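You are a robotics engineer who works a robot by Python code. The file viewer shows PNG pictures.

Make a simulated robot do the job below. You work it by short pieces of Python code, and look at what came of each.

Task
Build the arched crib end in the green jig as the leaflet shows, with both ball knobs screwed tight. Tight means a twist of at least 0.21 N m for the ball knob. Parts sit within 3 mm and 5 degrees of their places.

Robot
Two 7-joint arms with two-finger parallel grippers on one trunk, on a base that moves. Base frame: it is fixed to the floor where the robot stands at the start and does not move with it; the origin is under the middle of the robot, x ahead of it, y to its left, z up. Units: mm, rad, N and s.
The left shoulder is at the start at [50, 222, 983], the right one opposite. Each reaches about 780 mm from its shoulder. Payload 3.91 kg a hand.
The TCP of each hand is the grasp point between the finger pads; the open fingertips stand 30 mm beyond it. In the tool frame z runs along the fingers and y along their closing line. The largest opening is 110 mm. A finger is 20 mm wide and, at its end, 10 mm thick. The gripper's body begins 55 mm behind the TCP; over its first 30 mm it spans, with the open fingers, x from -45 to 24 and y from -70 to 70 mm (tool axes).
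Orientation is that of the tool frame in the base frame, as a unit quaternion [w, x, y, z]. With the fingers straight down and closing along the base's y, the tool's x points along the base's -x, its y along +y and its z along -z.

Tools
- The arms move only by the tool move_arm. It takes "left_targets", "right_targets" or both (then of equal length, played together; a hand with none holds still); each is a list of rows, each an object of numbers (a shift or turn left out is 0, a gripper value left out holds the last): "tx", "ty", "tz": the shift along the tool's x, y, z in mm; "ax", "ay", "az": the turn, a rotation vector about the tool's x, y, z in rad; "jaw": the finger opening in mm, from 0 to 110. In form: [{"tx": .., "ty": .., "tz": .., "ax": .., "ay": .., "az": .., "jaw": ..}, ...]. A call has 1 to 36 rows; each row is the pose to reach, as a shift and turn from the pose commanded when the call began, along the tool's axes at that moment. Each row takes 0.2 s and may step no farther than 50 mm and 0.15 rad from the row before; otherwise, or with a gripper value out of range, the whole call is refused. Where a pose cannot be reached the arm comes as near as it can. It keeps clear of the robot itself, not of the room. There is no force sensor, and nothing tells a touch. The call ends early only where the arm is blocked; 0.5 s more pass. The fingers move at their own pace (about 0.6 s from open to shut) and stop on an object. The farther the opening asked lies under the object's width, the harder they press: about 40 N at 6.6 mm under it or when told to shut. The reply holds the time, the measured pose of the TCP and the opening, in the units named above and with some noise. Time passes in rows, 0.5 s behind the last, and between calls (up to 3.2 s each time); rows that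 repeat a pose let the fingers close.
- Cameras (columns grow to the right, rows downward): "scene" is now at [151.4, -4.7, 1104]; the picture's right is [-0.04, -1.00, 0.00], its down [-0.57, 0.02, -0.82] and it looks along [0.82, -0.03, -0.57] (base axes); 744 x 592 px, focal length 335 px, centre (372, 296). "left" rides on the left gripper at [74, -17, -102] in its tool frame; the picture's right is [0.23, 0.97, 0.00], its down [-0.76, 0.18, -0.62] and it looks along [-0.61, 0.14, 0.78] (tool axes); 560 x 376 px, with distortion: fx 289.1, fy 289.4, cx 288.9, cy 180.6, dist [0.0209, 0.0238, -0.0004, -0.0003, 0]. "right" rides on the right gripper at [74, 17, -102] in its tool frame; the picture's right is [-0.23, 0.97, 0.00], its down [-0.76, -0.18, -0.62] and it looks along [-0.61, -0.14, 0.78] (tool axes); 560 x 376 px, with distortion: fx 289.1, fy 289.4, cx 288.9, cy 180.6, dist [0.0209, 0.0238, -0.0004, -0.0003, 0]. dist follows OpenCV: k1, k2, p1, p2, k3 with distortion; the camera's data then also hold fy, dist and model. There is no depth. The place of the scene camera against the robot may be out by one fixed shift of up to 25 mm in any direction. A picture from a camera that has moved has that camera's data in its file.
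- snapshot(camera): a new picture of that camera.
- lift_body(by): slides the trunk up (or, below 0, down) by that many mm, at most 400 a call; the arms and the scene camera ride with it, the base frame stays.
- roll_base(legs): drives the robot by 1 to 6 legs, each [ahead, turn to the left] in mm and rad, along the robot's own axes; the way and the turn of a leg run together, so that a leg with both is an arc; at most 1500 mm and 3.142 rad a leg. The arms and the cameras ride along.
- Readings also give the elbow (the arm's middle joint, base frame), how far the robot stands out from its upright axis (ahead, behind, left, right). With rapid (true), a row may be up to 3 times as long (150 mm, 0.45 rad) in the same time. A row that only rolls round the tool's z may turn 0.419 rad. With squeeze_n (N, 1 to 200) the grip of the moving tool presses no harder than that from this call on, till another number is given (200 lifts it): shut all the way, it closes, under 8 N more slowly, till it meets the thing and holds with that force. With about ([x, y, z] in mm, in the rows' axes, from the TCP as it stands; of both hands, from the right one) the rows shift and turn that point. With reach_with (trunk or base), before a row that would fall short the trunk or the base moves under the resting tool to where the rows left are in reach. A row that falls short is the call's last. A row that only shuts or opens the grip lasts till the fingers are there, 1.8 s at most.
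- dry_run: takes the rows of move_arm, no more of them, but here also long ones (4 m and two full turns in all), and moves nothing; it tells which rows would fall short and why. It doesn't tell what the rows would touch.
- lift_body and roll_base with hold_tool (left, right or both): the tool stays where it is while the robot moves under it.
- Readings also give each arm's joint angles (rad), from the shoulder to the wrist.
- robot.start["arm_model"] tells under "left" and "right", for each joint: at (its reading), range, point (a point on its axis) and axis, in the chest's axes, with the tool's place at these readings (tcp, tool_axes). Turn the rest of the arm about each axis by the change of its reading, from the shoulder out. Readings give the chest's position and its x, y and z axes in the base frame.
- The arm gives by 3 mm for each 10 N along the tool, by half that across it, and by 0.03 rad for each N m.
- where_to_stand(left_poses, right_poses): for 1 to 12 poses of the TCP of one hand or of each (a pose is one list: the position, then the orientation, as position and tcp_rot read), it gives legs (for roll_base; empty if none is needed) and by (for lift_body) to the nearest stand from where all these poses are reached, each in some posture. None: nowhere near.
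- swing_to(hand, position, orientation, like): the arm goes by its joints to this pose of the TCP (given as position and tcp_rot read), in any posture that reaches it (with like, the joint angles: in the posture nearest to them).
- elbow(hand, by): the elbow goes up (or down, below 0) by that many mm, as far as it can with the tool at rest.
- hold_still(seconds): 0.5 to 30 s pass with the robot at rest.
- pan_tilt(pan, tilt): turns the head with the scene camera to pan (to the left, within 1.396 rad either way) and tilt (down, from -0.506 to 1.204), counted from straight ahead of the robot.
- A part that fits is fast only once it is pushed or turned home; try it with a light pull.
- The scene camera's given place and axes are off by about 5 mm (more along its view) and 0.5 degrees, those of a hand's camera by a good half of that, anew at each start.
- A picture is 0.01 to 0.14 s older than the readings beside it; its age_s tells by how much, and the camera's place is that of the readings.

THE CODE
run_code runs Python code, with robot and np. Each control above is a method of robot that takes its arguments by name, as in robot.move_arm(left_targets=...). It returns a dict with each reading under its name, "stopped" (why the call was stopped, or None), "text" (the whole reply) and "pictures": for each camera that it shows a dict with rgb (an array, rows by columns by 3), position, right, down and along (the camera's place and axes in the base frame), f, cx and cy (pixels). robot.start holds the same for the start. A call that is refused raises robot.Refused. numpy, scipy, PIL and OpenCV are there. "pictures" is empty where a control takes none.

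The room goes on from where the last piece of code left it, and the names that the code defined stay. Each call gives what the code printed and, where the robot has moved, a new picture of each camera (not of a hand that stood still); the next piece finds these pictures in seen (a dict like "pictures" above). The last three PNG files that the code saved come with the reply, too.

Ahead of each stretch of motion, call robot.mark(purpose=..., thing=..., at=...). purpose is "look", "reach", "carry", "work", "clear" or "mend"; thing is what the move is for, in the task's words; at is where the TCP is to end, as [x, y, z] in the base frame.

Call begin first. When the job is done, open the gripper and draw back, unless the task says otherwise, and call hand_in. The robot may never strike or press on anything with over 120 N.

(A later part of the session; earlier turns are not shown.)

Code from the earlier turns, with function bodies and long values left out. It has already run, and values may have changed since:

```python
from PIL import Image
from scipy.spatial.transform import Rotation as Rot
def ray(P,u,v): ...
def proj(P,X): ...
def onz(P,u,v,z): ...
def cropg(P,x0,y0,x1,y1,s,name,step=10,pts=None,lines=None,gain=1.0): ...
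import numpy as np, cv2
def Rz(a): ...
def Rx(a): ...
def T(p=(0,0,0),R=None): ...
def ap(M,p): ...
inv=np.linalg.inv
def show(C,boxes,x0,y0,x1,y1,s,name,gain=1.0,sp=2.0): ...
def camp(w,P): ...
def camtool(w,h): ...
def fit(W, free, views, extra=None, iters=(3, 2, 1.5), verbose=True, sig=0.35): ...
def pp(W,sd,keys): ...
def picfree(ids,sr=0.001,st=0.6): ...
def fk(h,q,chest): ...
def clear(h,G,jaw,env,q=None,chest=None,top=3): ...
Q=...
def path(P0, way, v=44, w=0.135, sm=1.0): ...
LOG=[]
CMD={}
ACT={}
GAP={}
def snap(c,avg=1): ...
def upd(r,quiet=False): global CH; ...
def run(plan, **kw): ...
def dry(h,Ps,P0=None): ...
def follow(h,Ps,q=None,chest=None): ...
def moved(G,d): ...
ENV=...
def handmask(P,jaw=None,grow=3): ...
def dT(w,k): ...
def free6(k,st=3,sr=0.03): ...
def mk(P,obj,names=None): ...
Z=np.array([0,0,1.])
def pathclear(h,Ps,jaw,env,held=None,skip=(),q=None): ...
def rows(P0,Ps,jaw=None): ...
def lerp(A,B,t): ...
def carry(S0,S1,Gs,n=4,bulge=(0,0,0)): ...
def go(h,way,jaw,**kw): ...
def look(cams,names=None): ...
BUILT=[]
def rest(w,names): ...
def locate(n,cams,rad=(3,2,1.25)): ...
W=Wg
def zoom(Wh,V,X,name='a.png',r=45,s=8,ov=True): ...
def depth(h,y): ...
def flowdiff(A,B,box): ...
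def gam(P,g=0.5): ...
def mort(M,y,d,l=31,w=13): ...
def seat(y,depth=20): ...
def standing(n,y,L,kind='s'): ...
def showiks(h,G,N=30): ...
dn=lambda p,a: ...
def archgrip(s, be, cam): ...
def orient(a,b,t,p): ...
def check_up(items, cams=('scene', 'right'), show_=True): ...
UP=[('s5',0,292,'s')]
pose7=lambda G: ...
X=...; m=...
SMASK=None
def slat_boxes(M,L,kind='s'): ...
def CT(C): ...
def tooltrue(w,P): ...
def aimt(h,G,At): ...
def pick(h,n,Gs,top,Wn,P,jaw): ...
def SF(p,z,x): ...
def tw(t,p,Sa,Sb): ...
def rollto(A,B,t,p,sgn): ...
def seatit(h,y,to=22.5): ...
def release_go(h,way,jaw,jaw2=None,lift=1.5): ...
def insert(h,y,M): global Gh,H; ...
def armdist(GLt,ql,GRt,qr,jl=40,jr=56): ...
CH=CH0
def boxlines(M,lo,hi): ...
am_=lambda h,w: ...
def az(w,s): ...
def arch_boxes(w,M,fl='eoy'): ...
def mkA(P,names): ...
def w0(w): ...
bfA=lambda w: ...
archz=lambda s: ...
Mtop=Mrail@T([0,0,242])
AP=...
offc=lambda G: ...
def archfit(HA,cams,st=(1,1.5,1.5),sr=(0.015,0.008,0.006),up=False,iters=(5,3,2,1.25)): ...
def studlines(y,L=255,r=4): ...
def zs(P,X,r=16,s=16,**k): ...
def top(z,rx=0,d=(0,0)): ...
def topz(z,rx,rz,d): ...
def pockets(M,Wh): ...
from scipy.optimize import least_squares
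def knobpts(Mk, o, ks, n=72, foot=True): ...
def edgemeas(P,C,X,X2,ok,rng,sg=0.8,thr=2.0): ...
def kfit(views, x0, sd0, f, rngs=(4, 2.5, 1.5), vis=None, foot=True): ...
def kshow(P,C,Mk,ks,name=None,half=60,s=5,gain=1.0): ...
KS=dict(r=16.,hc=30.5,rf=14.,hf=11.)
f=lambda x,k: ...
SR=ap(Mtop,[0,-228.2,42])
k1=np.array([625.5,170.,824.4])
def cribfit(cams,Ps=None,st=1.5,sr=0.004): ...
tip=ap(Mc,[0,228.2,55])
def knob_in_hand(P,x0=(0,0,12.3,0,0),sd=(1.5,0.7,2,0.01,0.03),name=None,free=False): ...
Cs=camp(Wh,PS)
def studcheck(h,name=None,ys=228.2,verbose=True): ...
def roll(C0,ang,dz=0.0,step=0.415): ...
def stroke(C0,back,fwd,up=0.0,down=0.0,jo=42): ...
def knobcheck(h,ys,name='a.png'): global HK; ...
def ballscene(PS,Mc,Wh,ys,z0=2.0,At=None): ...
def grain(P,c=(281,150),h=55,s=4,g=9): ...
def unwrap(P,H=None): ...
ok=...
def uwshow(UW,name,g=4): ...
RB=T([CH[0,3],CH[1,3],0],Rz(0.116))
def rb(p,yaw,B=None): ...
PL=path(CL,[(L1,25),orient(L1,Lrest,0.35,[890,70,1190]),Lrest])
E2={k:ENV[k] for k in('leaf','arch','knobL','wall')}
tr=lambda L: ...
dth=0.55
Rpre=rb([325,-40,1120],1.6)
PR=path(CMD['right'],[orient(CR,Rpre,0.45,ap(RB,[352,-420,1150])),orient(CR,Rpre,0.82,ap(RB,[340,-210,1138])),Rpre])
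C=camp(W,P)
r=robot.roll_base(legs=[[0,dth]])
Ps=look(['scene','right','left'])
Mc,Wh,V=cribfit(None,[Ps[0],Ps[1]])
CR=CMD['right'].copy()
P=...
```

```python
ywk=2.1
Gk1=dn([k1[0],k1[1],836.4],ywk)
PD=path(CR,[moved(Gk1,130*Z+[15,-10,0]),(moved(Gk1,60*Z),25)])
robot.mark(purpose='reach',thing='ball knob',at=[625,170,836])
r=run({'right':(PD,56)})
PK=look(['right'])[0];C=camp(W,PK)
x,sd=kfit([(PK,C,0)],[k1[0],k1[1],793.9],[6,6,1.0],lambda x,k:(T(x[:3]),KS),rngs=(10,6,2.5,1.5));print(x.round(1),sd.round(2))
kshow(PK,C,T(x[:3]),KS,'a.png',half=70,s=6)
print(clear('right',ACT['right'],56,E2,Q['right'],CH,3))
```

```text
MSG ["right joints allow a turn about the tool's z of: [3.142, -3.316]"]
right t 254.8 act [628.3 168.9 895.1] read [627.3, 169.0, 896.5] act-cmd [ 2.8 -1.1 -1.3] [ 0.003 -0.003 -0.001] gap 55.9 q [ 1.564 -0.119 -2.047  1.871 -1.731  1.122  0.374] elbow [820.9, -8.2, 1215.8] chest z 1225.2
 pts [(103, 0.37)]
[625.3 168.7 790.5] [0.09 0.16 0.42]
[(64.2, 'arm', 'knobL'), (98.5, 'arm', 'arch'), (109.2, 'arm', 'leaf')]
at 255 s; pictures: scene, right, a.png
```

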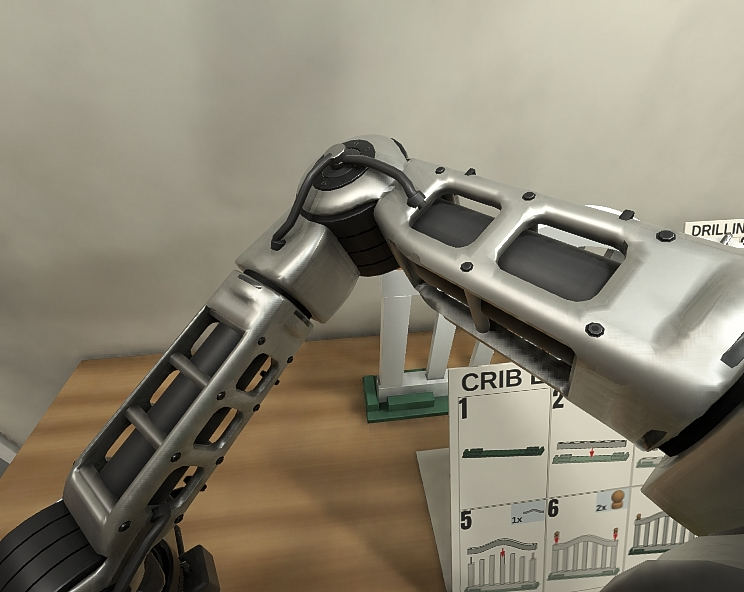

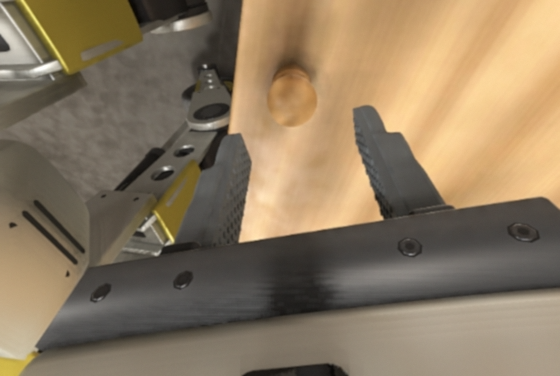

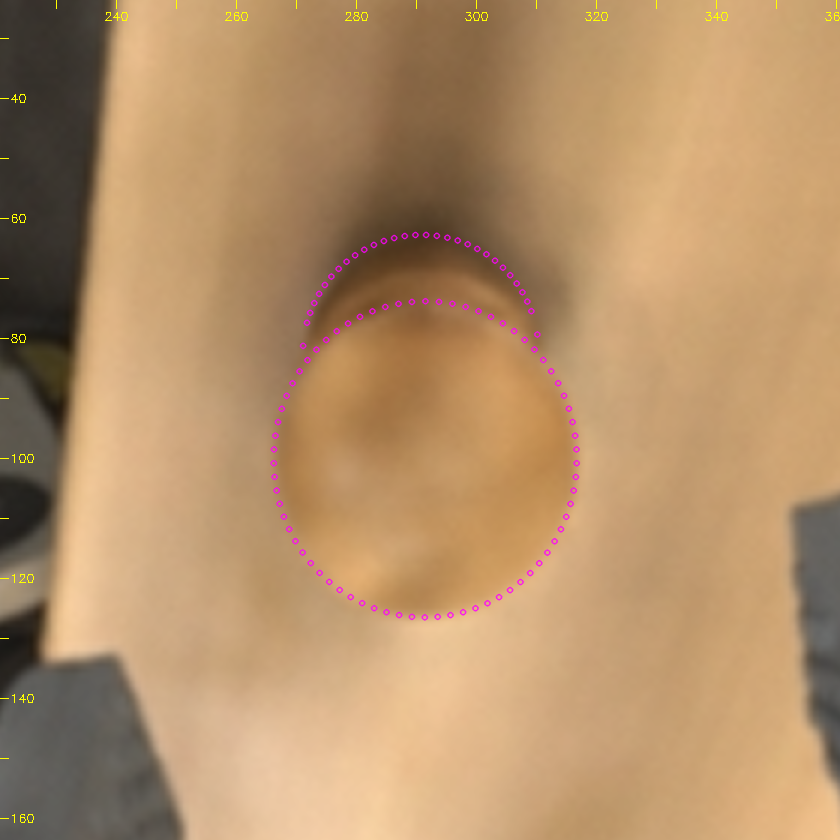

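```python
x,sd=kfit([(PK,C,0)],[625,170,15.7],[5,5,1.0],lambda x,k:(T([x[0],x[1],793.6]),dict(KS,r=x[2])),rngs=(4,2.5,1.5),foot=False);print(x.round(2))
At=tooltrue(W,PK);print(At[:3,3],At[:3,2])
Gk1=dn([x[0],x[1],793.6+30.5+12],ywk)
Ck=aimt('right',Gk1,At)
Ps_=path(CMD['right'],[(Ck,22)],sm=0.6)
J=[52]*len(Ps_);J[-1]=46
r=run({'right':(Ps_,J)})
PK2=look(['right'])[0];C=camp(W,PK2);At=tooltrue(W,PK2)
x2,sd=kfit([(PK2,C,0)],[x[0],x[1],793.6,15.8],[3,3,0.7,0.5],lambda x,k:(T(x[:3]),dict(KS,r=x[3])),rngs=(5,2.5,1.5),foot=False);print(x2.round(2),'ball in tool',ap(inv(At),x2[:3]+[0,0,30.5]).round(2),At[:3,2])
kshow(PK2,C,T(x2[:3]),dict(KS,r=x2[3]),'a.png',half=90,s=5)
```

```text
pts [(72, 0.25)]
[624.91 169.98  15.51]
[628.294 168.92  895.139] [ 0.002  0.003 -1.   ]
MSG ["right joints allow a turn about the tool's z of: [3.316, -3.316]"]
right t 256.0 act [623.5 168.8 836.6] read [623.7, 168.9, 838.0] act-cmd [ 1.4 -2.3 -0.7] [ 0.003 -0.004 -0.001] gap 45.7 q [ 1.436 -0.162 -2.157  1.758 -1.838  1.054  0.375] elbow [802.7, 0.3, 1176.4] chest z 1225.2
 pts [(72, 0.15)]
[623.46 170.94 793.45  15.44] ball in tool [ 1.88  1.   12.69] [ 0.002  0.    -1.   ]
at 256 s; pictures: scene, right, a.png
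```

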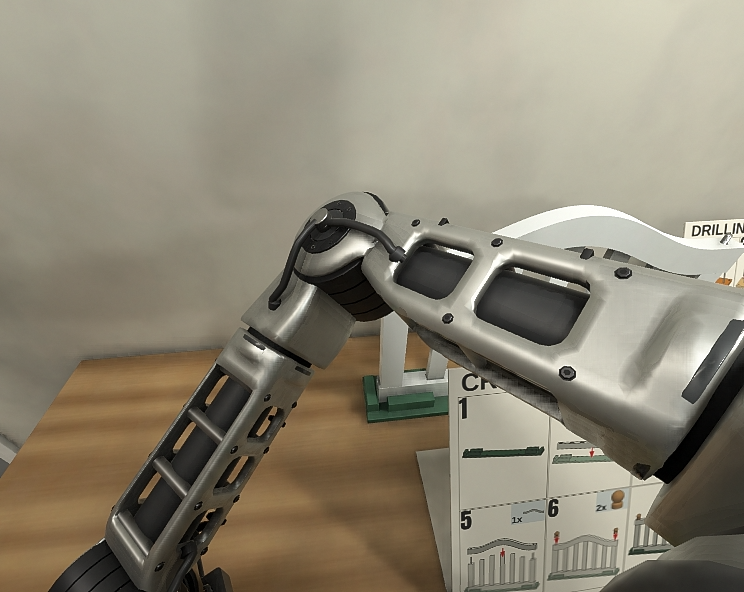

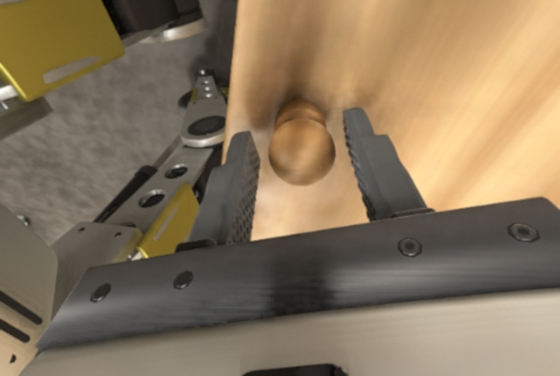

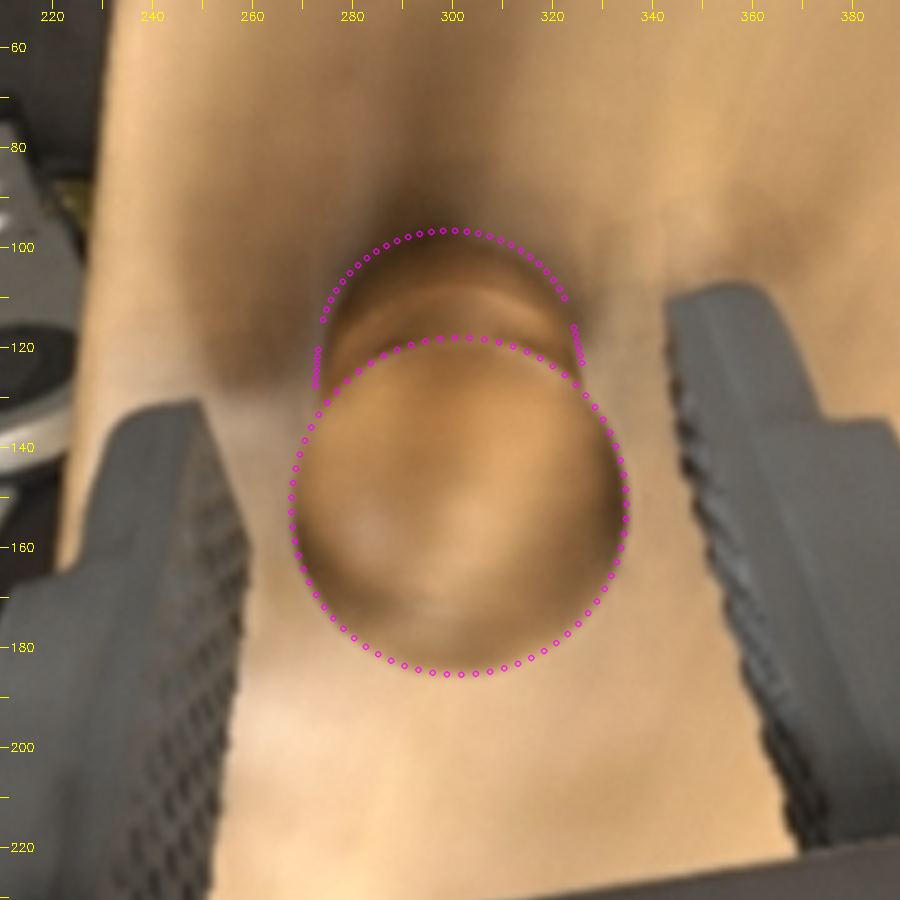

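```python
Cg=CMD['right']@T([0.8,1.0,1.0])
ywR=2.2
HR=dn(SR+[0,0,13+35+44],ywR)
way=[(moved(Cg,40*Z),25),dn([705,120,1040],2.1),dn([815,-30,1150],2.15),dn([862,-330,1165],2.2),dn(HR[:3,3]+[-25,35,3],ywR),(HR,25)]
PE=path(Cg,way)
held=np.array([[14*np.cos(a),14*np.sin(a),45] for a in np.linspace(0,6.28,12)])
q=pathclear('right',PE,30,ENV,held=held,skip=('k1',))
f2=follow('right',PE)
for P,(q_,e) in list(zip(PE,f2))[::2]: print(P[:3,3].round(),round(e),q_,fk('right',q_,CH)[1][3].round())
print(dry('right',PE))
G0=dn(SR+[0,0,49],ywR)
print(dry('right',PE[1::2]+[HR,G0]+[G0@T([0,0,0],Rz(a)) for a in np.arange(0.4,5.3,0.4)]))
```

```text
n 26 ikerr 0.0 margin 0.02 q [ 0.893  1.7   -0.473  1.121 -1.687  1.987 -2.311] 
 [(3.8, 'held', 'table', 0), (18.7, 'fing', 'table', 0), (27.0, 'fing', 'arch', 20), (29.5, 'held', 'arch', 20), (32.7, 'held', 'upp2', 24), (45.5, 'fing', 'ups1', 20)]
[623. 172. 843.] 0 [ 1.44  -0.176 -2.139  1.741 -1.813  1.065  0.363] [ 806.    2. 1177.]
[631. 167. 889.] 0 [ 1.545 -0.118 -2.055  1.85  -1.737  1.118  0.358] [ 819.  -10. 1208.]
[665. 145. 960.] 0 [ 1.706  0.054 -1.939  2.003 -1.594  1.188  0.275] [ 844.  -54. 1258.]
[ 702.  119. 1030.] 0 [ 1.847  0.251 -1.828  2.094 -1.425  1.279  0.131] [ 857. -111. 1300.]
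[ 744.   67. 1079.] 0 [ 1.946  0.516 -1.775  2.188 -1.31   1.375 -0.058] [ 860. -193. 1320.]
[ 787.    8. 1122.] 0 [ 2.035  0.789 -1.739  2.216 -1.213  1.511 -0.302] [ 844. -275. 1322.]
[ 819.  -60. 1151.] 0 [ 2.106  1.054 -1.721  2.225 -1.17   1.663 -0.538] [ 814. -347. 1306.]
[ 833. -143. 1156.] 0 [ 2.157  1.36  -1.715  2.263 -1.197  1.819 -0.781] [ 764. -413. 1268.]
[ 846. -227. 1160.] 0 [ 2.071  1.62  -1.563  2.209 -1.27   1.987 -1.083] [ 710. -451. 1228.]
[ 860. -310. 1164.] 0 [ 1.536  1.824 -1.07   2.061 -1.33   1.974 -1.46 ] [ 652. -473. 1237.]
[ 890. -388. 1173.] 0 [ 1.447  1.862 -1.016  1.786 -1.434  1.987 -1.79 ] [ 642. -475. 1244.]
[ 926. -460. 1182.] 0 [ 1.234  1.801 -0.832  1.429 -1.551  1.987 -2.093] [ 663. -468. 1256.]
[ 952. -500. 1182.] 0 [ 0.967  1.714 -0.552  1.162 -1.666  1.987 -2.283] [ 690. -458. 1257.]
every row is in reach
every row is in reach
at 256 s; pictures: scene
```

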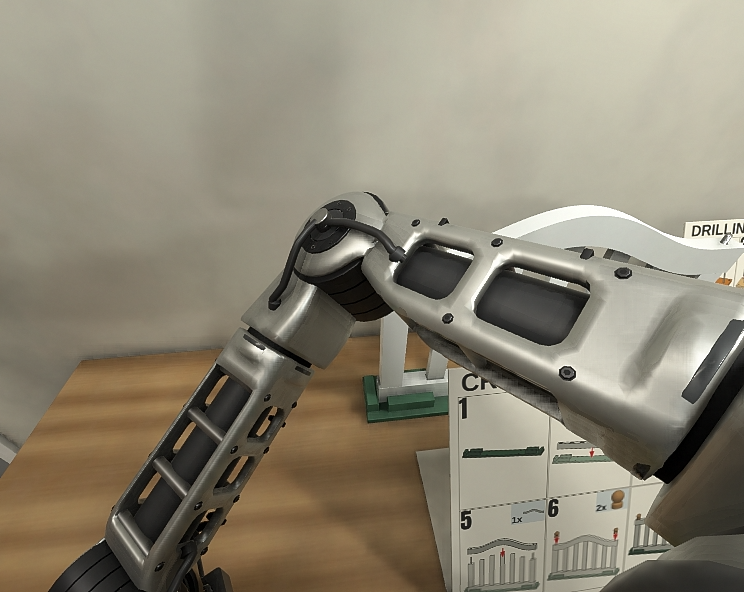

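```python
way=[(moved(Cg,40*Z),25),dn([705,120,1040],2.1),dn([808,-30,1138],2.15),dn([842,-330,1142],2.2),dn([915,-470,1180],ywR),(HR,25)]
PE=path(Cg,way)
q=pathclear('right',PE,30,ENV,held=held,skip=('k1','table'))
d=dry('right',PE);print(d)
r=run({'right':([Cg,Cg],[44,0])})
PG=look(['right'])[0];print(GAP)
assert 27<GAP['right']<34
HK=knob_in_hand(PG,x0=(0.5,0,13.5,0,0))
robot.mark(purpose='carry',thing='ball knob',at=(SR+[0,0,49]).round().tolist())
r=run({'right':(PE,0)})
robot.mark(purpose='look',thing='ball knob',at=HR[:3,3].round().tolist())
r=robot.pan_tilt(pan=-1.1,tilt=0.55);upd(r)
PH,PS=look(['right','scene'])
cropg(PH,200,20,400,220,5,'a.png')
```

```text
n 26 ikerr 0.0 margin 0.02 q [ 0.894  1.7   -0.473  1.121 -1.687  1.987 -2.311] 
 [(31.7, 'fing', 'arch', 20), (31.7, 'held', 'upp2', 23), (36.1, 'held', 'arch', 21), (41.1, 'held', 'leaf', 12), (47.7, 'fing', 'upp2', 24), (51.4, 'fing', 'leaf', 12)]
every row is in reach
MSG ["right joints allow a turn about the tool's z of: [3.316, -3.316]"]
right t 257.0 act [623.3 170.4 835.5] read [623.3, 170.1, 837.4] act-cmd [ 0.8 -1.9 -0.9] [ 0.004 -0.004  0.   ] gap 29.7 q [ 1.433 -0.166 -2.157  1.749 -1.838  1.054  0.37 ] elbow [809.0, -1.3, 1174.0] chest z 1225.2
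{'left': 49.9, 'right': 29.7}
 pts [(58, 0.26)]
 ball in tool [-1.19 -0.3  14.84] tilt [-0.001  0.059] rf 14.0 sd [0.211 0.1   0.313 0.009 0.006 0.01 ] foot [ 0.6  -0.28 45.29]
MSG ["right joints allow a turn about the tool's z of: [5.236, -0.524]"]
right t 262.6 act [ 958.5 -505.  1181.9] read [960.1, -506.4, 1182.8] act-cmd [3.  0.3 0. ] [-0.001  0.001 -0.004] gap 29.7 q [ 0.808  1.656 -0.337  1.075 -1.756  2.012 -2.339] elbow [704.3, -449.3, 1253.2] chest z 1226.8
at 264 s; pictures: scene, right, a.png
```

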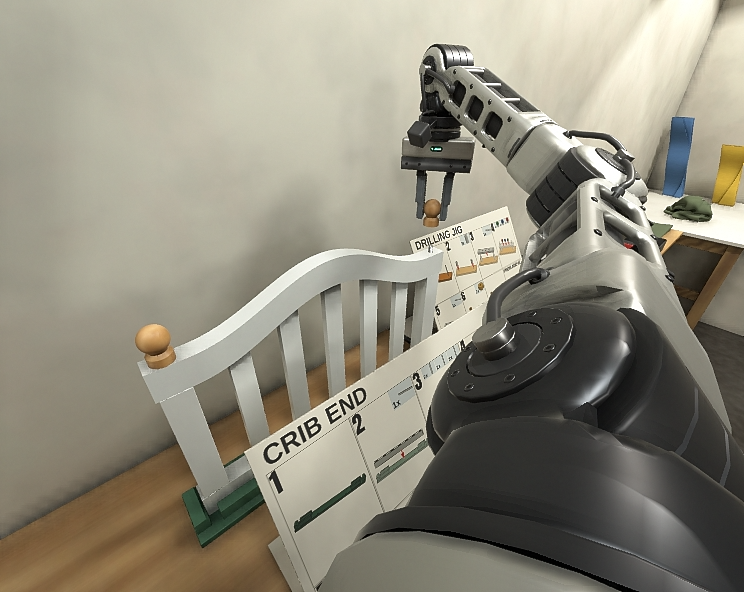

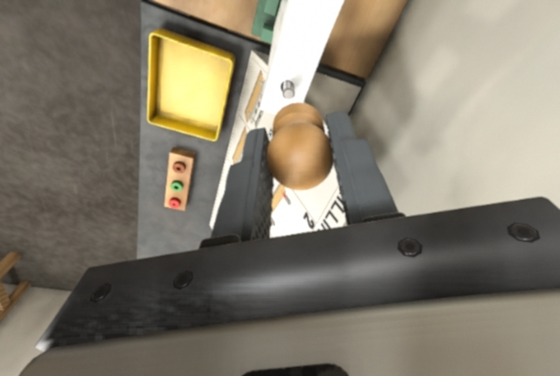

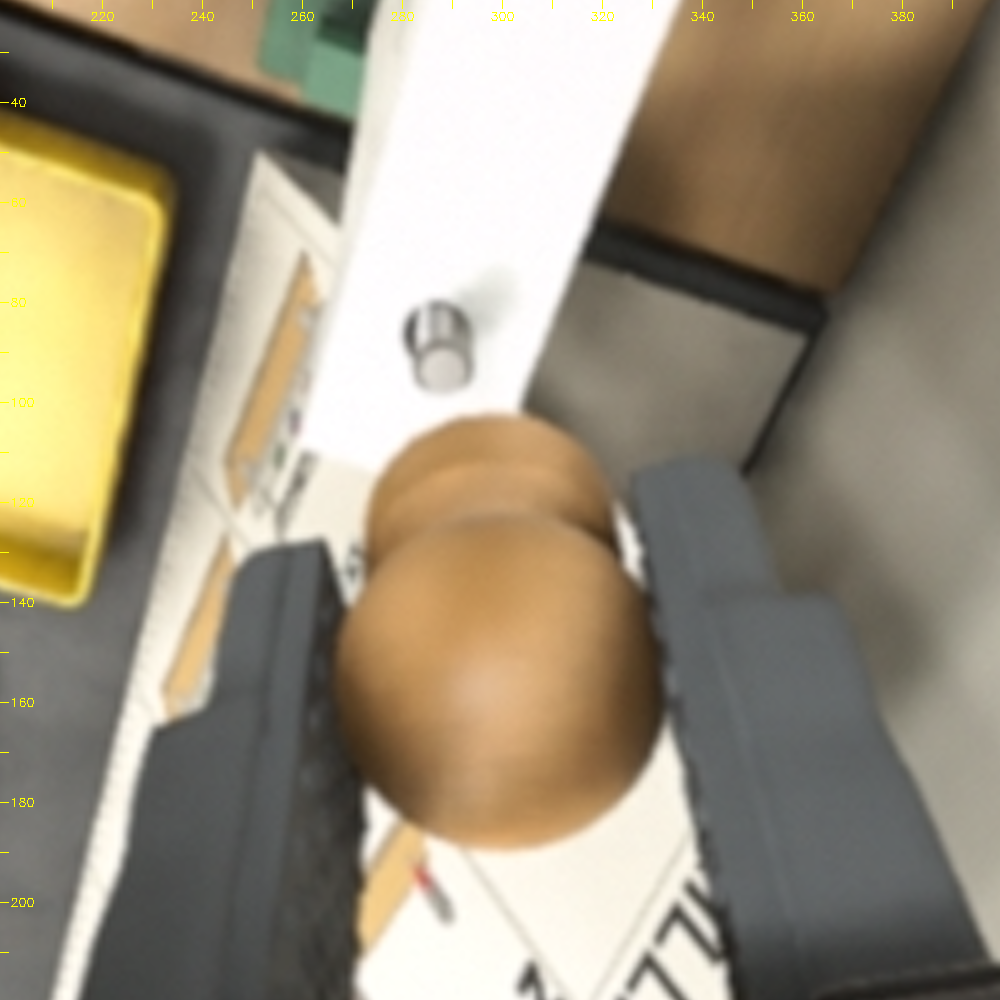

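```python
PH=snap('right',avg=4);handmask(PH)
PS=snap('scene',avg=6);PS['mask']=SMASK
import copy
sm=np.array(SMASK).copy();print(sm.shape,sm.dtype,sm.mean())
poly=np.array([[300,592],[365,520],[425,470],[425,400],[475,335],[490,285],[520,250],[525,200],[465,150],[400,170],[400,60],[470,30],[744,130],[744,592]],np.int32)
m=np.zeros(sm.shape,np.uint8);cv2.fillPoly(m,[poly],1)
good=sm[296,100]
sm[m>0]=(not good) if sm.dtype==bool else 1-good
PS['mask']=sm
Mc,Wh,V=cribfit(None,[PH,PS])
C=camp(Wh,PH);At=tooltrue(Wh,PH);print('true tool',At[:3,3].round(1),At[:3,2].round(4),'ACT',ACT['right'][:3,3].round(1))
HK=knob_in_hand(PH,x0=(0,0,14,0,0),name='/tmp/k.bmp')
tip=ap(Mc,[0,-228.2,54.7]);print('tip model',tip.round(1),proj(C,[tip]).round(1),'from pixel',onz(C,288.5,93.2,tip[2]).round(1),'foot',(At@HK)[:3,3].round(1))
show(C,V[0][1](Wh),230,0,350,130,7,'a.png')
Cs=dict(camp(Wh,PS));Cs['rgb']=PS['rgb']
tips=[ap(At,[sx*10,sy*(15+d),30]) for sx in(1,-1) for sy in(1,-1) for d in(0,10)]
X,_,ok=knobpts(At@HK,Cs['position'],KS)
cropg(Cs,395,180,470,270,11,'b.png',pts=list(X[ok][::3])+tips+[tip])
Image.open('/tmp/k.bmp').save('c.png')
```

```text
Traceback (most recent call last):
  File "code148", line 4, in <module>
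    sm=np.array(SMASK).copy();print(sm.shape,sm.dtype,sm.mean())
                                                      ~~~~~~~^^
TypeError: unsupported operand type(s) for /: 'NoneType' and 'int'
at 264 s; pictures: none, as the robot has not moved
```

```python
print(type(PH.get('mask')),getattr(PH.get('mask'),'dtype',None),PH['mask'][100,290] if PH.get('mask') is not None else None,PH['mask'][350,290] if PH.get('mask') is not None else None)
poly=np.array([[300,592],[365,520],[425,470],[425,400],[475,335],[490,285],[520,250],[525,200],[465,150],[400,170],[400,60],[470,30],[744,130],[744,592]],np.int32)
m=np.zeros((592,744),np.uint8);cv2.fillPoly(m,[poly],1)
hm=PH['mask'];SM2=np.where(m>0,hm[350,290],hm[20,290]).astype(hm.dtype)
PS['mask']=SM2;SMASK=SM2
Mc,Wh,V=cribfit(None,[PH,PS])
C=camp(Wh,PH);At=tooltrue(Wh,PH);print('true tool',At[:3,3].round(1),At[:3,2].round(4),'ACT',ACT['right'][:3,3].round(1))
HK=knob_in_hand(PH,x0=(0,0,14,0,0),name='/tmp/k.bmp')
tip=ap(Mc,[0,-228.2,54.7]);print('tip model',tip.round(1),proj(C,[tip]).round(1),'from pixel',onz(C,288.5,93.2,tip[2]).round(1),'foot',(At@HK)[:3,3].round(1))
show(C,V[0][1](Wh),230,0,350,130,7,'a.png')
Cs=dict(camp(Wh,PS));Cs['rgb']=PS['rgb']
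tips=[ap(At,[sx*10,sy*(15+d),30]) for sx in(1,-1) for sy in(1,-1) for d in(0,10)]
X,_,ok=knobpts(At@HK,Cs['position'],KS)
cropg(Cs,395,180,470,270,11,'b.png',pts=list(X[ok][::3])+tips+[tip])
Image.open('/tmp/k.bmp').save('c.png')
```

```text
<class 'numpy.ndarray'> bool False True
Rn397 43 mad 0.29; Sn398 744 mad 0.16; 
hx=-0.6(0.5)  hy=0.2(0.5)  hz=0.0(0.3)  hrx=0.0001(0.0009)  hry=-0.0012(0.0046)  hrz=-0.0020(0.0017)
true tool [ 958.7 -504.4 1181.8] [ 0.     0.001 -1.   ] ACT [ 958.6 -504.9 1182. ]
 pts [(60, 0.14)]
 ball in tool [-1.43 -0.26 14.55] tilt [ 0.009 -0.009] rf 14.0 sd [0.201 0.096 0.289 0.008 0.005 0.01 ] foot [-1.7  -0.53 45.05]
tip model [ 954.4 -505.2 1102.5] [[289.3  97. ]] from pixel [ 952.9 -503.1 1102.5] foot [ 959.3 -506.  1136.8]
at 264 s; pictures: a.png, b.png, c.png
```

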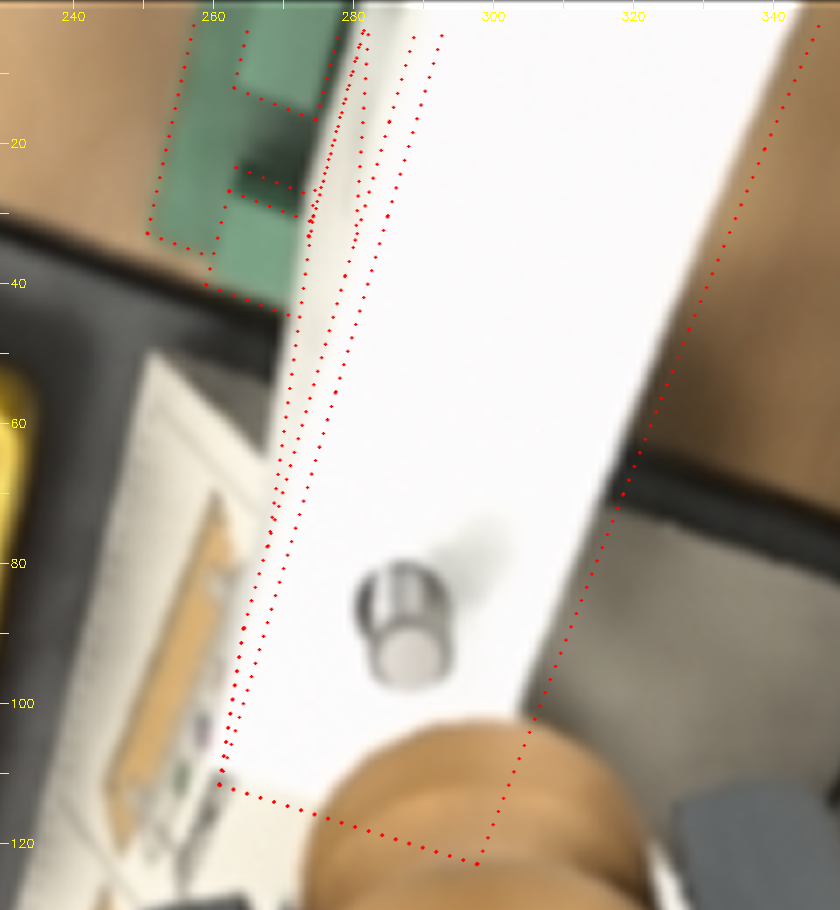

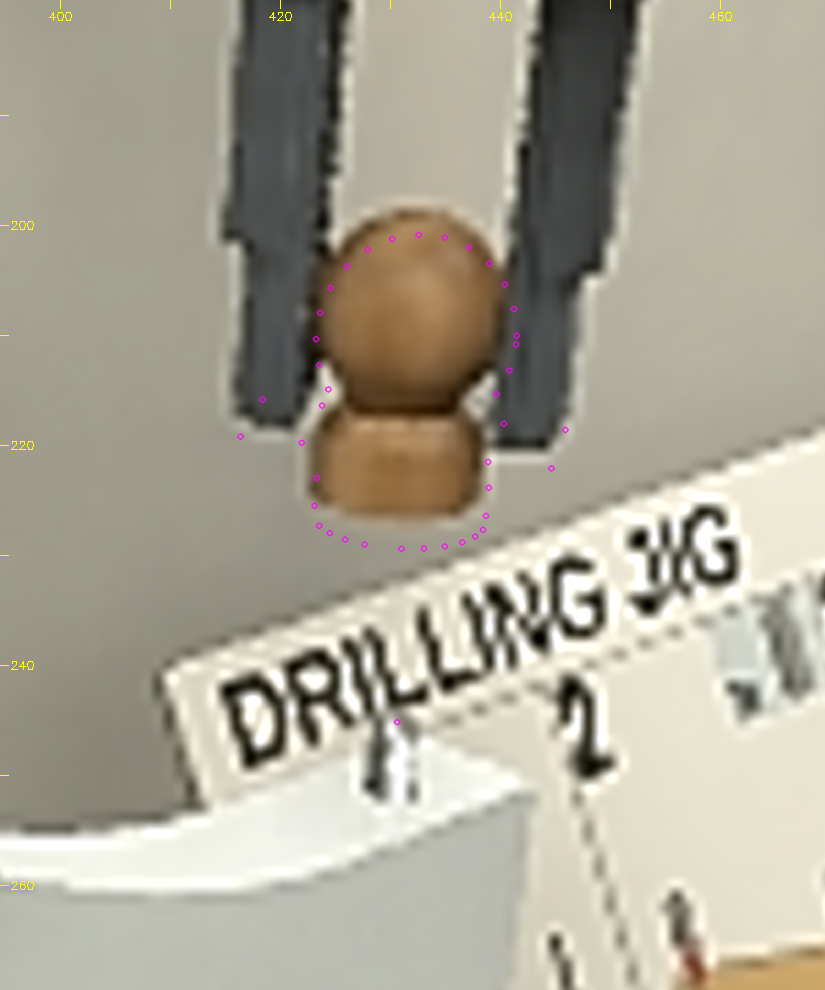

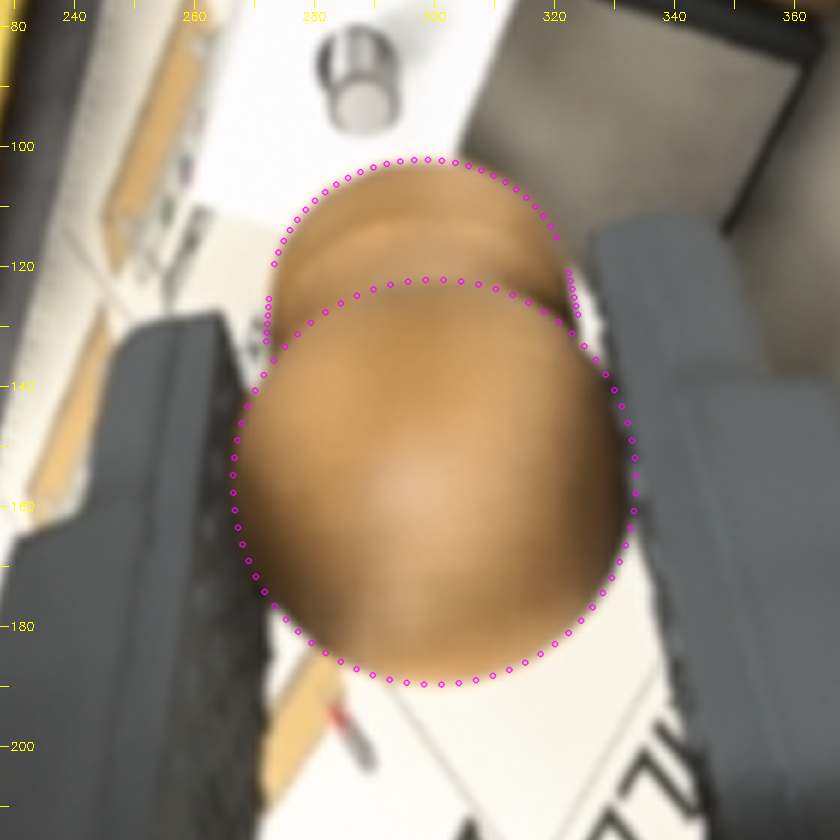

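```python
def cribfit(cams,Ps=None,st=1.5,sr=0.004,hp=1.5,W0=None,iters=(4,2,1.25)):
    Ps=Ps or look(cams)
    F=free6('h',(st,st,0.3),(0.001,0.008,sr))
    for P in Ps: F.update(picfree([P['id']],0.0012 if P['cam']=='scene' else 0.004,0.8 if P['cam']=='scene' else hp))
    f=lambda w:Mtop@dT(w,'h')
    def ob(w,P):
        B=arch_boxes(w,f(w))
        for n,y,L,k in UP: B+=slat_boxes(seat(y,20 if k=='s' else 0)@dT(w,n+'u'),L,k)
        return B
    for n,y,L,k in UP: F.update({n+'urx':(0,0.004),n+'ury':(0,0.006),n+'ux':(0,.3),n+'uy':(0,.3)})
    sv=BUILT[:];BUILT.clear()
    V=[mk(P,ob) for P in Ps]
    try:
        Wh,sd=fit(W0 or W,F,V,iters=iters);pp(Wh,sd,list(F)[:6])
        V=[(P,(lambda B:lambda w:B)(bf(Wh))) for P,bf in V]
    finally: BUILT[:]=sv
    return f(Wh),Wh,V
Mc,Wh,V=cribfit(None,[PH,PS],hp=3.0,iters=(7,5,3,2,1.25))
C=camp(Wh,PH);At=tooltrue(Wh,PH);print('true tool',At[:3,3].round(1),At[:3,2].round(4))
print({k:round(v,4) for k,v in Wh.items() if PH['id'] in k or PS['id'] in k})
tip=ap(Mc,[0,-228.2,54.7]);print('tip model',tip.round(1),proj(C,[tip,ap(Mc,[0,-228.2,42])]).round(1),'from pixel',onz(C,288.3,93.1,tip[2]).round(1))
show(C,V[0][1](Wh),230,0,350,130,7,'a.png')
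Cs=camp(Wh,PS);show(Cs,V[1][1](Wh),330,170,470,330,6,'b.png')
```

```text
Rn397 84 mad 0.27; Sn398 740 mad 0.16; 
hx=-0.6(0.5)  hy=0.1(0.5)  hz=0.0(0.3)  hrx=0.0001(0.0009)  hry=-0.0023(0.0044)  hrz=-0.0020(0.0016)
true tool [ 960.8 -503.7 1182.5] [-0.003  0.    -1.   ]
{'Rn397_0': 0.0019, 'Rn397_1': -0.0022, 'Rn397_2': -0.0019, 'Rn397_3': 2.5789, 'Rn397_4': 1.1694, 'Rn397_5': 0.6112, 'b_Rn397': -0.037, 'Sn398_0': 0.001, 'Sn398_1': 0.0005, 'Sn398_2': -0.0003, 'Sn398_3': 0.4439, 'Sn398_4': -0.7455, 'Sn398_5': 0.024, 'b_Sn398': 0.0495}
tip model [ 954.4 -505.2 1102.5] [[286.3  96.3]
 [286.4  88.9]] from pixel [ 954.8 -502.7 1102.5]
at 264 s; pictures: a.png, b.png
```

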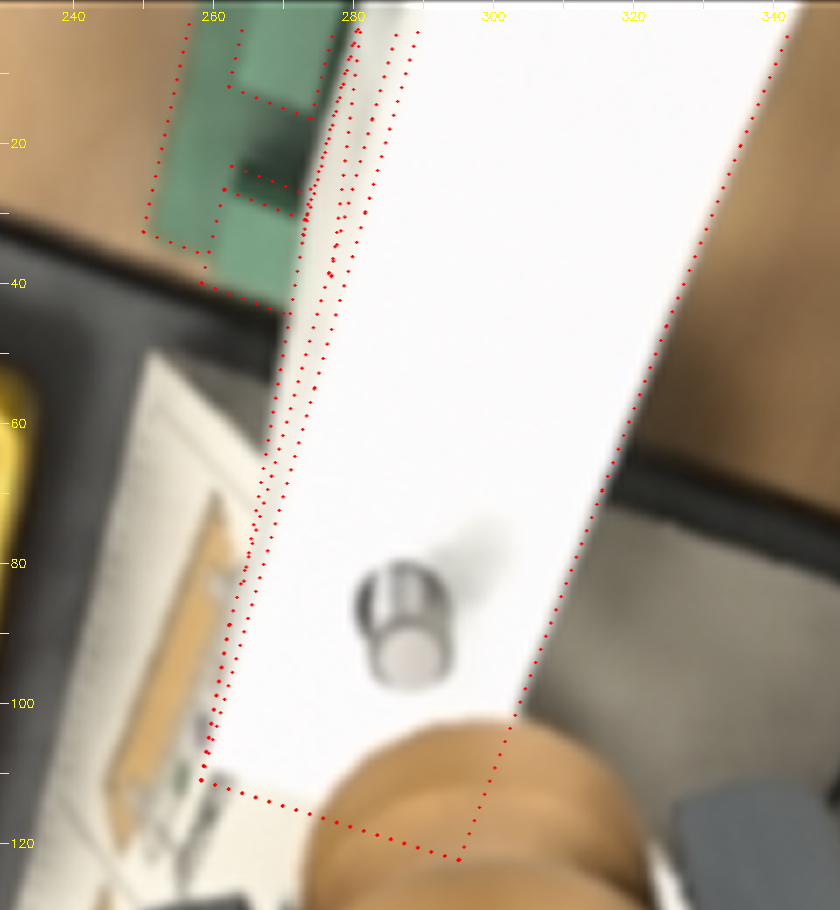

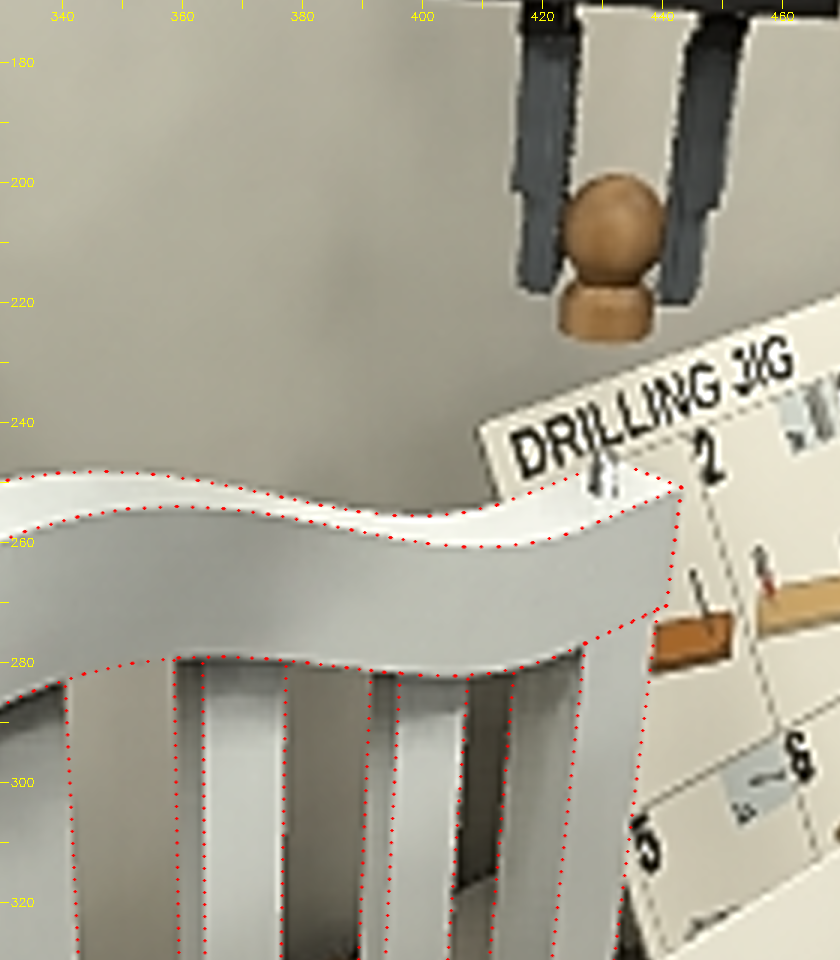

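```python
Cs=camp(Wh,PS)
Ct=camtool(W,'right')
o_t=np.array(Ct['position']) if isinstance(Ct,dict) else None
Cw=dict(camp(W,PH));A0=tooltrue(W,PH)
def pix(At,X): return proj(Cw,ap(A0@inv(At),np.atleast_2d(X)))
b0=ap(HK,[0,0,KS['hc']]);oc=ap(inv(A0),Cw['position']);print('cam in tool',oc,b0)
ballt=lambda zb:oc+(b0-oc)*(zb-oc[2])/(b0[2]-oc[2])
# ball centre in the scene picture
def visS(P,C,X):
    q=proj(C,X);return (q[:,1]<203.5)|(q[:,1]>221.5)
xk,s_=kfit([(PS,Cs,0)],[959.5,-505,1141.5],[1.5,1.5,3],lambda x,k:(T(x[:3]),KS),rngs=(2.5,1.5,1.25),vis=visS);print(xk,s_)
bs=proj(Cs,[xk+[0,0,30.5]])[0];print('ball px',bs)
Cs2=dict(Cs);Cs2['rgb']=PS['rgb'];X,_,ok=knobpts(T(xk),Cs['position'],KS)
hole=ap(Mc,[0,-228.2,42]);corner=ap(Mc,[-14,-250,42])
def res(x):
    At=T(A0[:3,3]+x[:3],Rot.from_rotvec(x[3:6]).as_matrix()@A0[:3,:3])
    r=[(pix(At,hole)[0]-[286.9,86.2])/0.5,(pix(At,corner)[0]-[260.3,109.5])/1.0,(proj(Cs,[ap(At,ballt(x[6]))])[0]-bs)/0.25]
    ft=proj(Cs,[ap(At,[10,-19,30]),ap(At,[10,19,30])]);ft=ft[np.argsort(ft[:,0])]
    r+=[(ft[:,1]-[218.3,220.3])/0.4,x[:3]/3,x[3:6]/0.003,[(x[6]-13)/1.5]]
    return np.concatenate(r)
S=least_squares(res,[0,0,0,0,0,0,13],x_scale=[1,1,1,.003,.003,.003,1]);x=S.x;print(x.round(4),np.sqrt(np.diag(np.linalg.inv(S.jac.T@S.jac))).round(3),S.fun.round(1))
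At=T(A0[:3,3]+x[:3],Rot.from_rotvec(x[3:6]).as_matrix()@A0[:3,:3])
bt=ballt(x[6]);print('ball in tool',bt.round(2))
o,d=ray(Cw,288.3,93.1);Tm=At@inv(A0);o=ap(Tm,o);d=Tm[:3,:3]@d;tipR=o+d*(1102.5-o[2])/d[2]
foot=ap(At,bt+[0,0,30.3]);print('tip',tipR.round(2),'hole',hole.round(2),'foot',foot.round(2),'move',(tipR-foot).round(2))
cropg(Cs2,395,180,470,270,11,'b.png',pts=list(X[ok][::3])+[ap(At,[10,sy*(15+d),30]) for sy in(1,-1) for d in(0,9)]+[tipR])
```

```text
cam in tool [  75.225   11.331 -100.214] [-1.434 -0.258 14.553]
 pts [(63, 0.17)]
[ 960.635 -505.647 1140.938] [0.949 1.013 0.453]
ball px [431.92 207.66]
[ 1.73  -0.182  1.715  0.001 -0.001 -0.    12.221] [0.385 0.454 0.543 0.003 0.003 0.003 0.721] [ 0.9  0.3 -1.2 -0.8 -0.4  0.2 -0.4  0.1  0.6 -0.1  0.6  0.2 -0.2 -0.1 -0.5]
ball in tool [ 0.12 -0.02 12.22]
tip [ 954.78 -504.63 1102.5 ] hole [ 954.41 -505.22 1089.84] foot [ 960.3  -505.   1141.24] move [ -5.52   0.36 -38.74]
at 264 s; pictures: b.png
```

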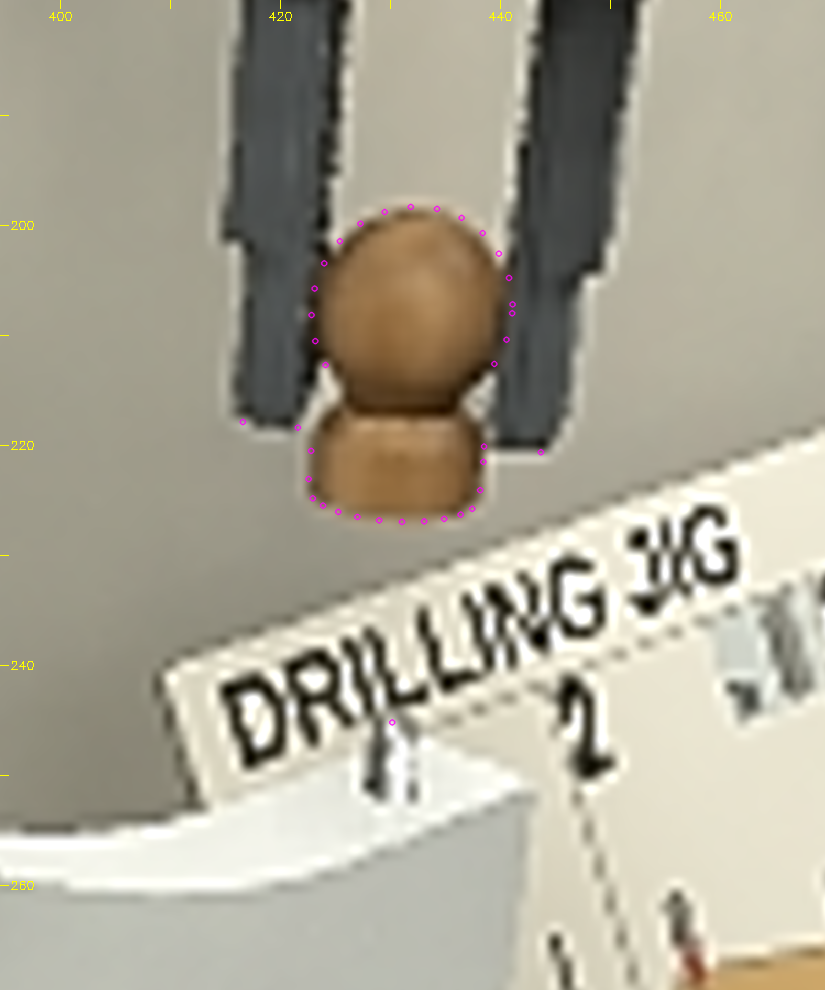

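```python
HK=T([0.1,0,42.5],Rx(np.pi));ZB=12.2
G=dn(tipR+[0,0,42.5+2.0],ywR)
Ck=aimt('right',G,At)
C0=CMD['right'].copy()
mid=lerp(C0,Ck,0.5);mid[:2,3]=Ck[:2,3]
Ps_=path(C0,[(mid,14),(Ck,12)],sm=0.6);print(len(Ps_))
robot.mark(purpose='carry',thing='ball knob',at=(SR+[0,0,48]).round().tolist())
r=run({'right':(Ps_,0)})
def rcheck(name='a.png',At0=None):
    P=snap('right',avg=3);handmask(P);PS=snap('scene',avg=4);PS['mask']=SMASK
    Mc,Wh,V=cribfit(None,[P,PS],hp=2.0,iters=(6,4,2,1.25))
    At=tooltrue(Wh,P);D=inv(Mc)@At@HK
    print('tool',At[:3,3].round(1),'zaxis',At[:3,2].round(4),'yaw',round(np.arctan2(At[1,0],At[0,0]),4),'cmd yaw',round(np.arctan2(CMD['right'][1,0],CMD['right'][0,0]),4),'foot rel. hole top',(D[:3,3]-[0,-228.2,42]).round(2))
    Cs=dict(camp(Wh,PS));Cs['rgb']=PS['rgb'];q=proj(Cs,[ap(Mc,[0,-228.2,60])])[0].astype(int)
    X,_,ok=knobpts(At@HK,Cs['position'],KS)
    cropg(Cs,q[0]-30,q[1]-36,q[0]+30,q[1]+24,12,'/tmp/u1.bmp',pts=X[ok][::4])
    show(camp(Wh,P),V[0][1](Wh),210,20,390,200,4,'/tmp/u2.bmp')
    Image.fromarray(np.hstack([np.array(Image.open('/tmp/u1.bmp')),np.array(Image.open('/tmp/u2.bmp'))])).save(name)
    return At,Mc,Wh,P,PS
At2,Mc,Wh,R1,RS1=rcheck()
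Cs=camp(Wh,RS1)
def visS(P,C,X):
    q=proj(C,X);c=proj(C,[ap(At2@HK,[0,0,30.5])])[0];return (q[:,1]<c[1]-4)|(q[:,1]>c[1]+13.5)
xk,s_=kfit([(RS1,Cs,0)],(At2@HK)[:3,3],[1.5,1.5,3],lambda x,k:(T(x[:3]),KS),rngs=(2.5,1.5,1.25),vis=visS);print(xk.round(2),(At2@HK)[:3,3].round(2),tipR.round(2))
```

```text
5
MSG ["right joints allow a turn about the tool's z of: [5.236, -0.698]"]
right t 265.4 act [ 953.2 -504.7 1146.4] read [953.2, -505.4, 1147.1] act-cmd [3.2 0.1 1.3] [ 0.    -0.001  0.   ] gap 29.7 q [ 0.857  1.785 -0.686  1.171 -1.513  1.792 -2.306] elbow [675.2, -457.8, 1273.5] chest z 1226.8
Rn401 58 mad 0.39; Sn402 741 mad 0.17; 
hx=0.0(0.5)  hy=-0.0(0.5)  hz=-0.0(0.3)  hrx=0.0002(0.0009)  hry=-0.0014(0.0046)  hrz=-0.0001(0.0018)
tool [ 952.9 -504.4 1145.8] zaxis [ 0.001  0.001 -1.   ] yaw 2.2051 cmd yaw 2.2047 foot rel. hole top [-2.46  1.15 13.53]
 pts [(62, 0.32)]
[ 954.51 -504.93 1104.8 ] [ 952.9  -504.34 1103.28] [ 954.78 -504.63 1102.5 ]
at 265 s; pictures: scene, right, a.png
```

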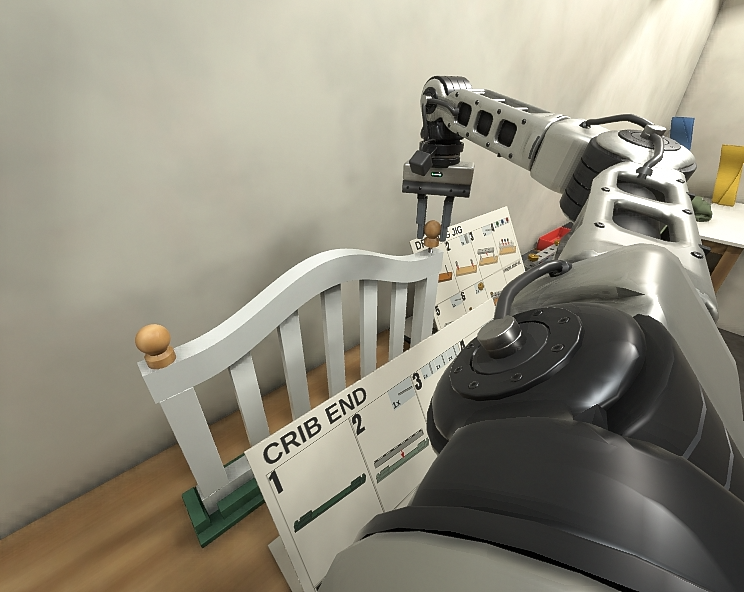

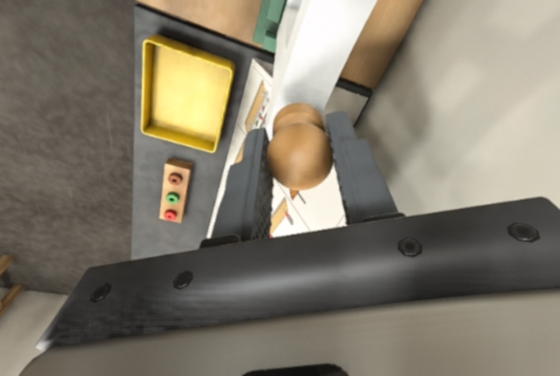

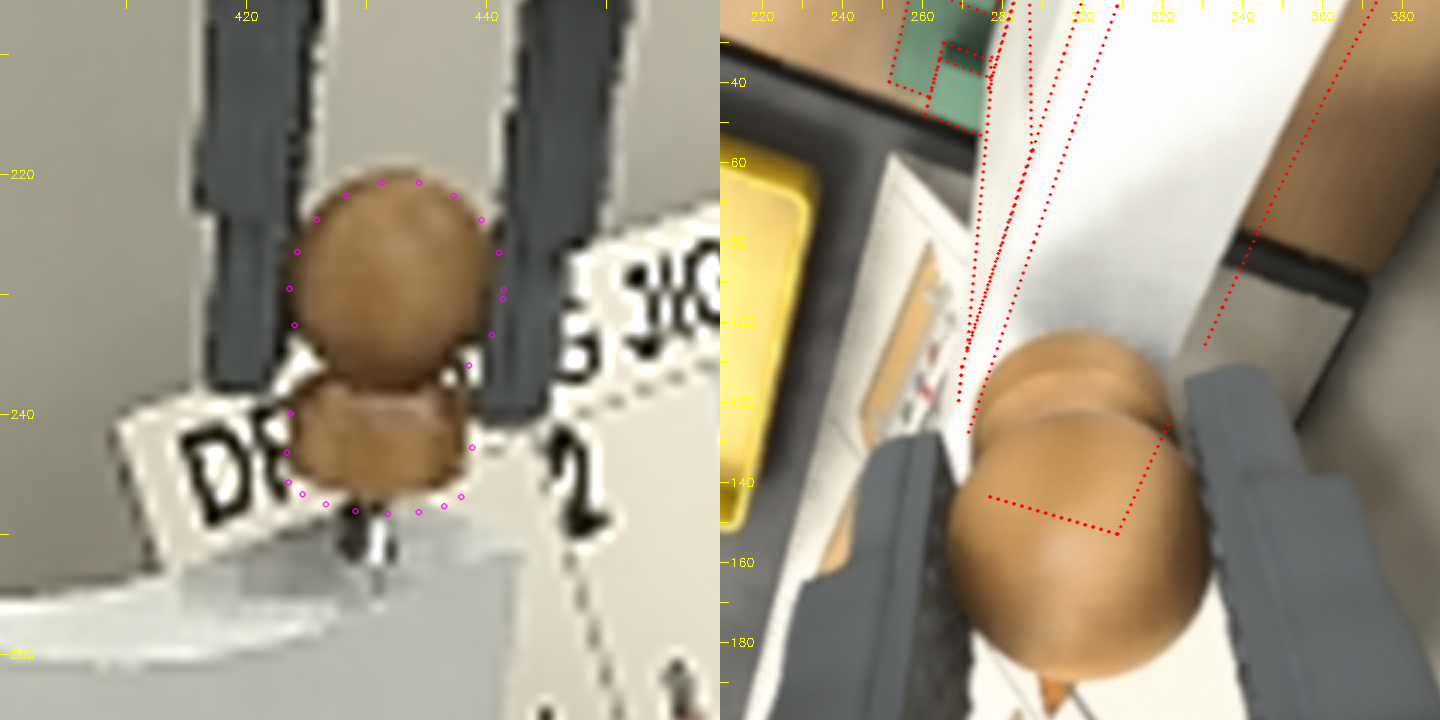

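```python
A1=tooltrue(W,R1);Cw1=dict(camp(W,R1));Cw1['rgb']=R1['rgb']
def edgeoff(P,At,Mc,ys=(-215,-205,-195,-185,-175)):
    A0=tooltrue(W,P);C=camp(W,P);Tm=A0@inv(At)
    top=lambda y:42+AP_rise(y)
    X=ap(Mc,[[14,y,top(y)] for y in ys]);X2=ap(Mc,[[14.3,y,top(y)] for y in ys])
    X=ap(Tm,X);X2=ap(Tm,X2);e,n,ok=edgemeas(P,C,X,X2,np.ones(len(X),bool),4)
    sc=np.linalg.norm(proj(C,X2)-proj(C,X),axis=1)/0.3
    return (((e-proj(C,X))*n).sum(1)/sc).round(2)
print(AP)
bx=arch_boxes(W,np.eye(4));print(len(bx),bx[0],bx[3])
```

```text
[[ -14. -250.    0.]
 [ -14. -245.    0.]
 [ -14. -240.    0.]
 ...
 [  14.  240.   42.]
 [  14.  245.   42.]
 [  14.  250.   42.]]
32 (array([[1., 0., 0., 0.],
       [0., 1., 0., 0.],
       [0., 0., 1., 0.],
       [0., 0., 0., 1.]]), [-14.0, np.float64(-250.0), 0], [14.0, np.float64(-210.0), np.float64(42.0)], 'eoy') (array([[ 1.  ,  0.  ,  0.  ,  0.  ],
       [ 0.  ,  1.  ,  0.  ,  0.  ],
       [ 0.  ,  0.22,  1.  , 41.76],
       [ 0.  ,  0.  ,  0.  ,  1.  ]]), [-14.0, np.float64(-180.0), 0], [14.0, np.float64(-165.0), np.float64(42.0)], 'eoy')
at 265 s; pictures: none, as the robot has not moved
```

```python
tp=AP[(AP[:,0]>0)];ys_=np.unique(tp[:,1]);zs_=np.array([tp[tp[:,1]==y,2].max() for y in ys_])
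AP_rise=lambda y:np.interp(y,ys_,zs_)-42
McR=Mtop@T([-0.6,0.1,0],Rz(-0.002))
print('hover',edgeoff(PH,At,McR))
At1=T(A1[:3,3]+[1.73,-0.18,1.7],Rot.from_rotvec(x[3:6]).as_matrix()@A1[:3,:3])
print('now',edgeoff(R1,At1,McR),(At1@HK)[:3,3].round(2),tipR.round(2))
```

```text
hover [-0.06  0.   -0.05  0.03  0.05]
now [0.33 0.45 0.46 0.46 0.48] [ 954.89 -504.79 1105.61] [ 954.78 -504.63 1102.5 ]
at 265 s; pictures: none, as the robot has not moved
```

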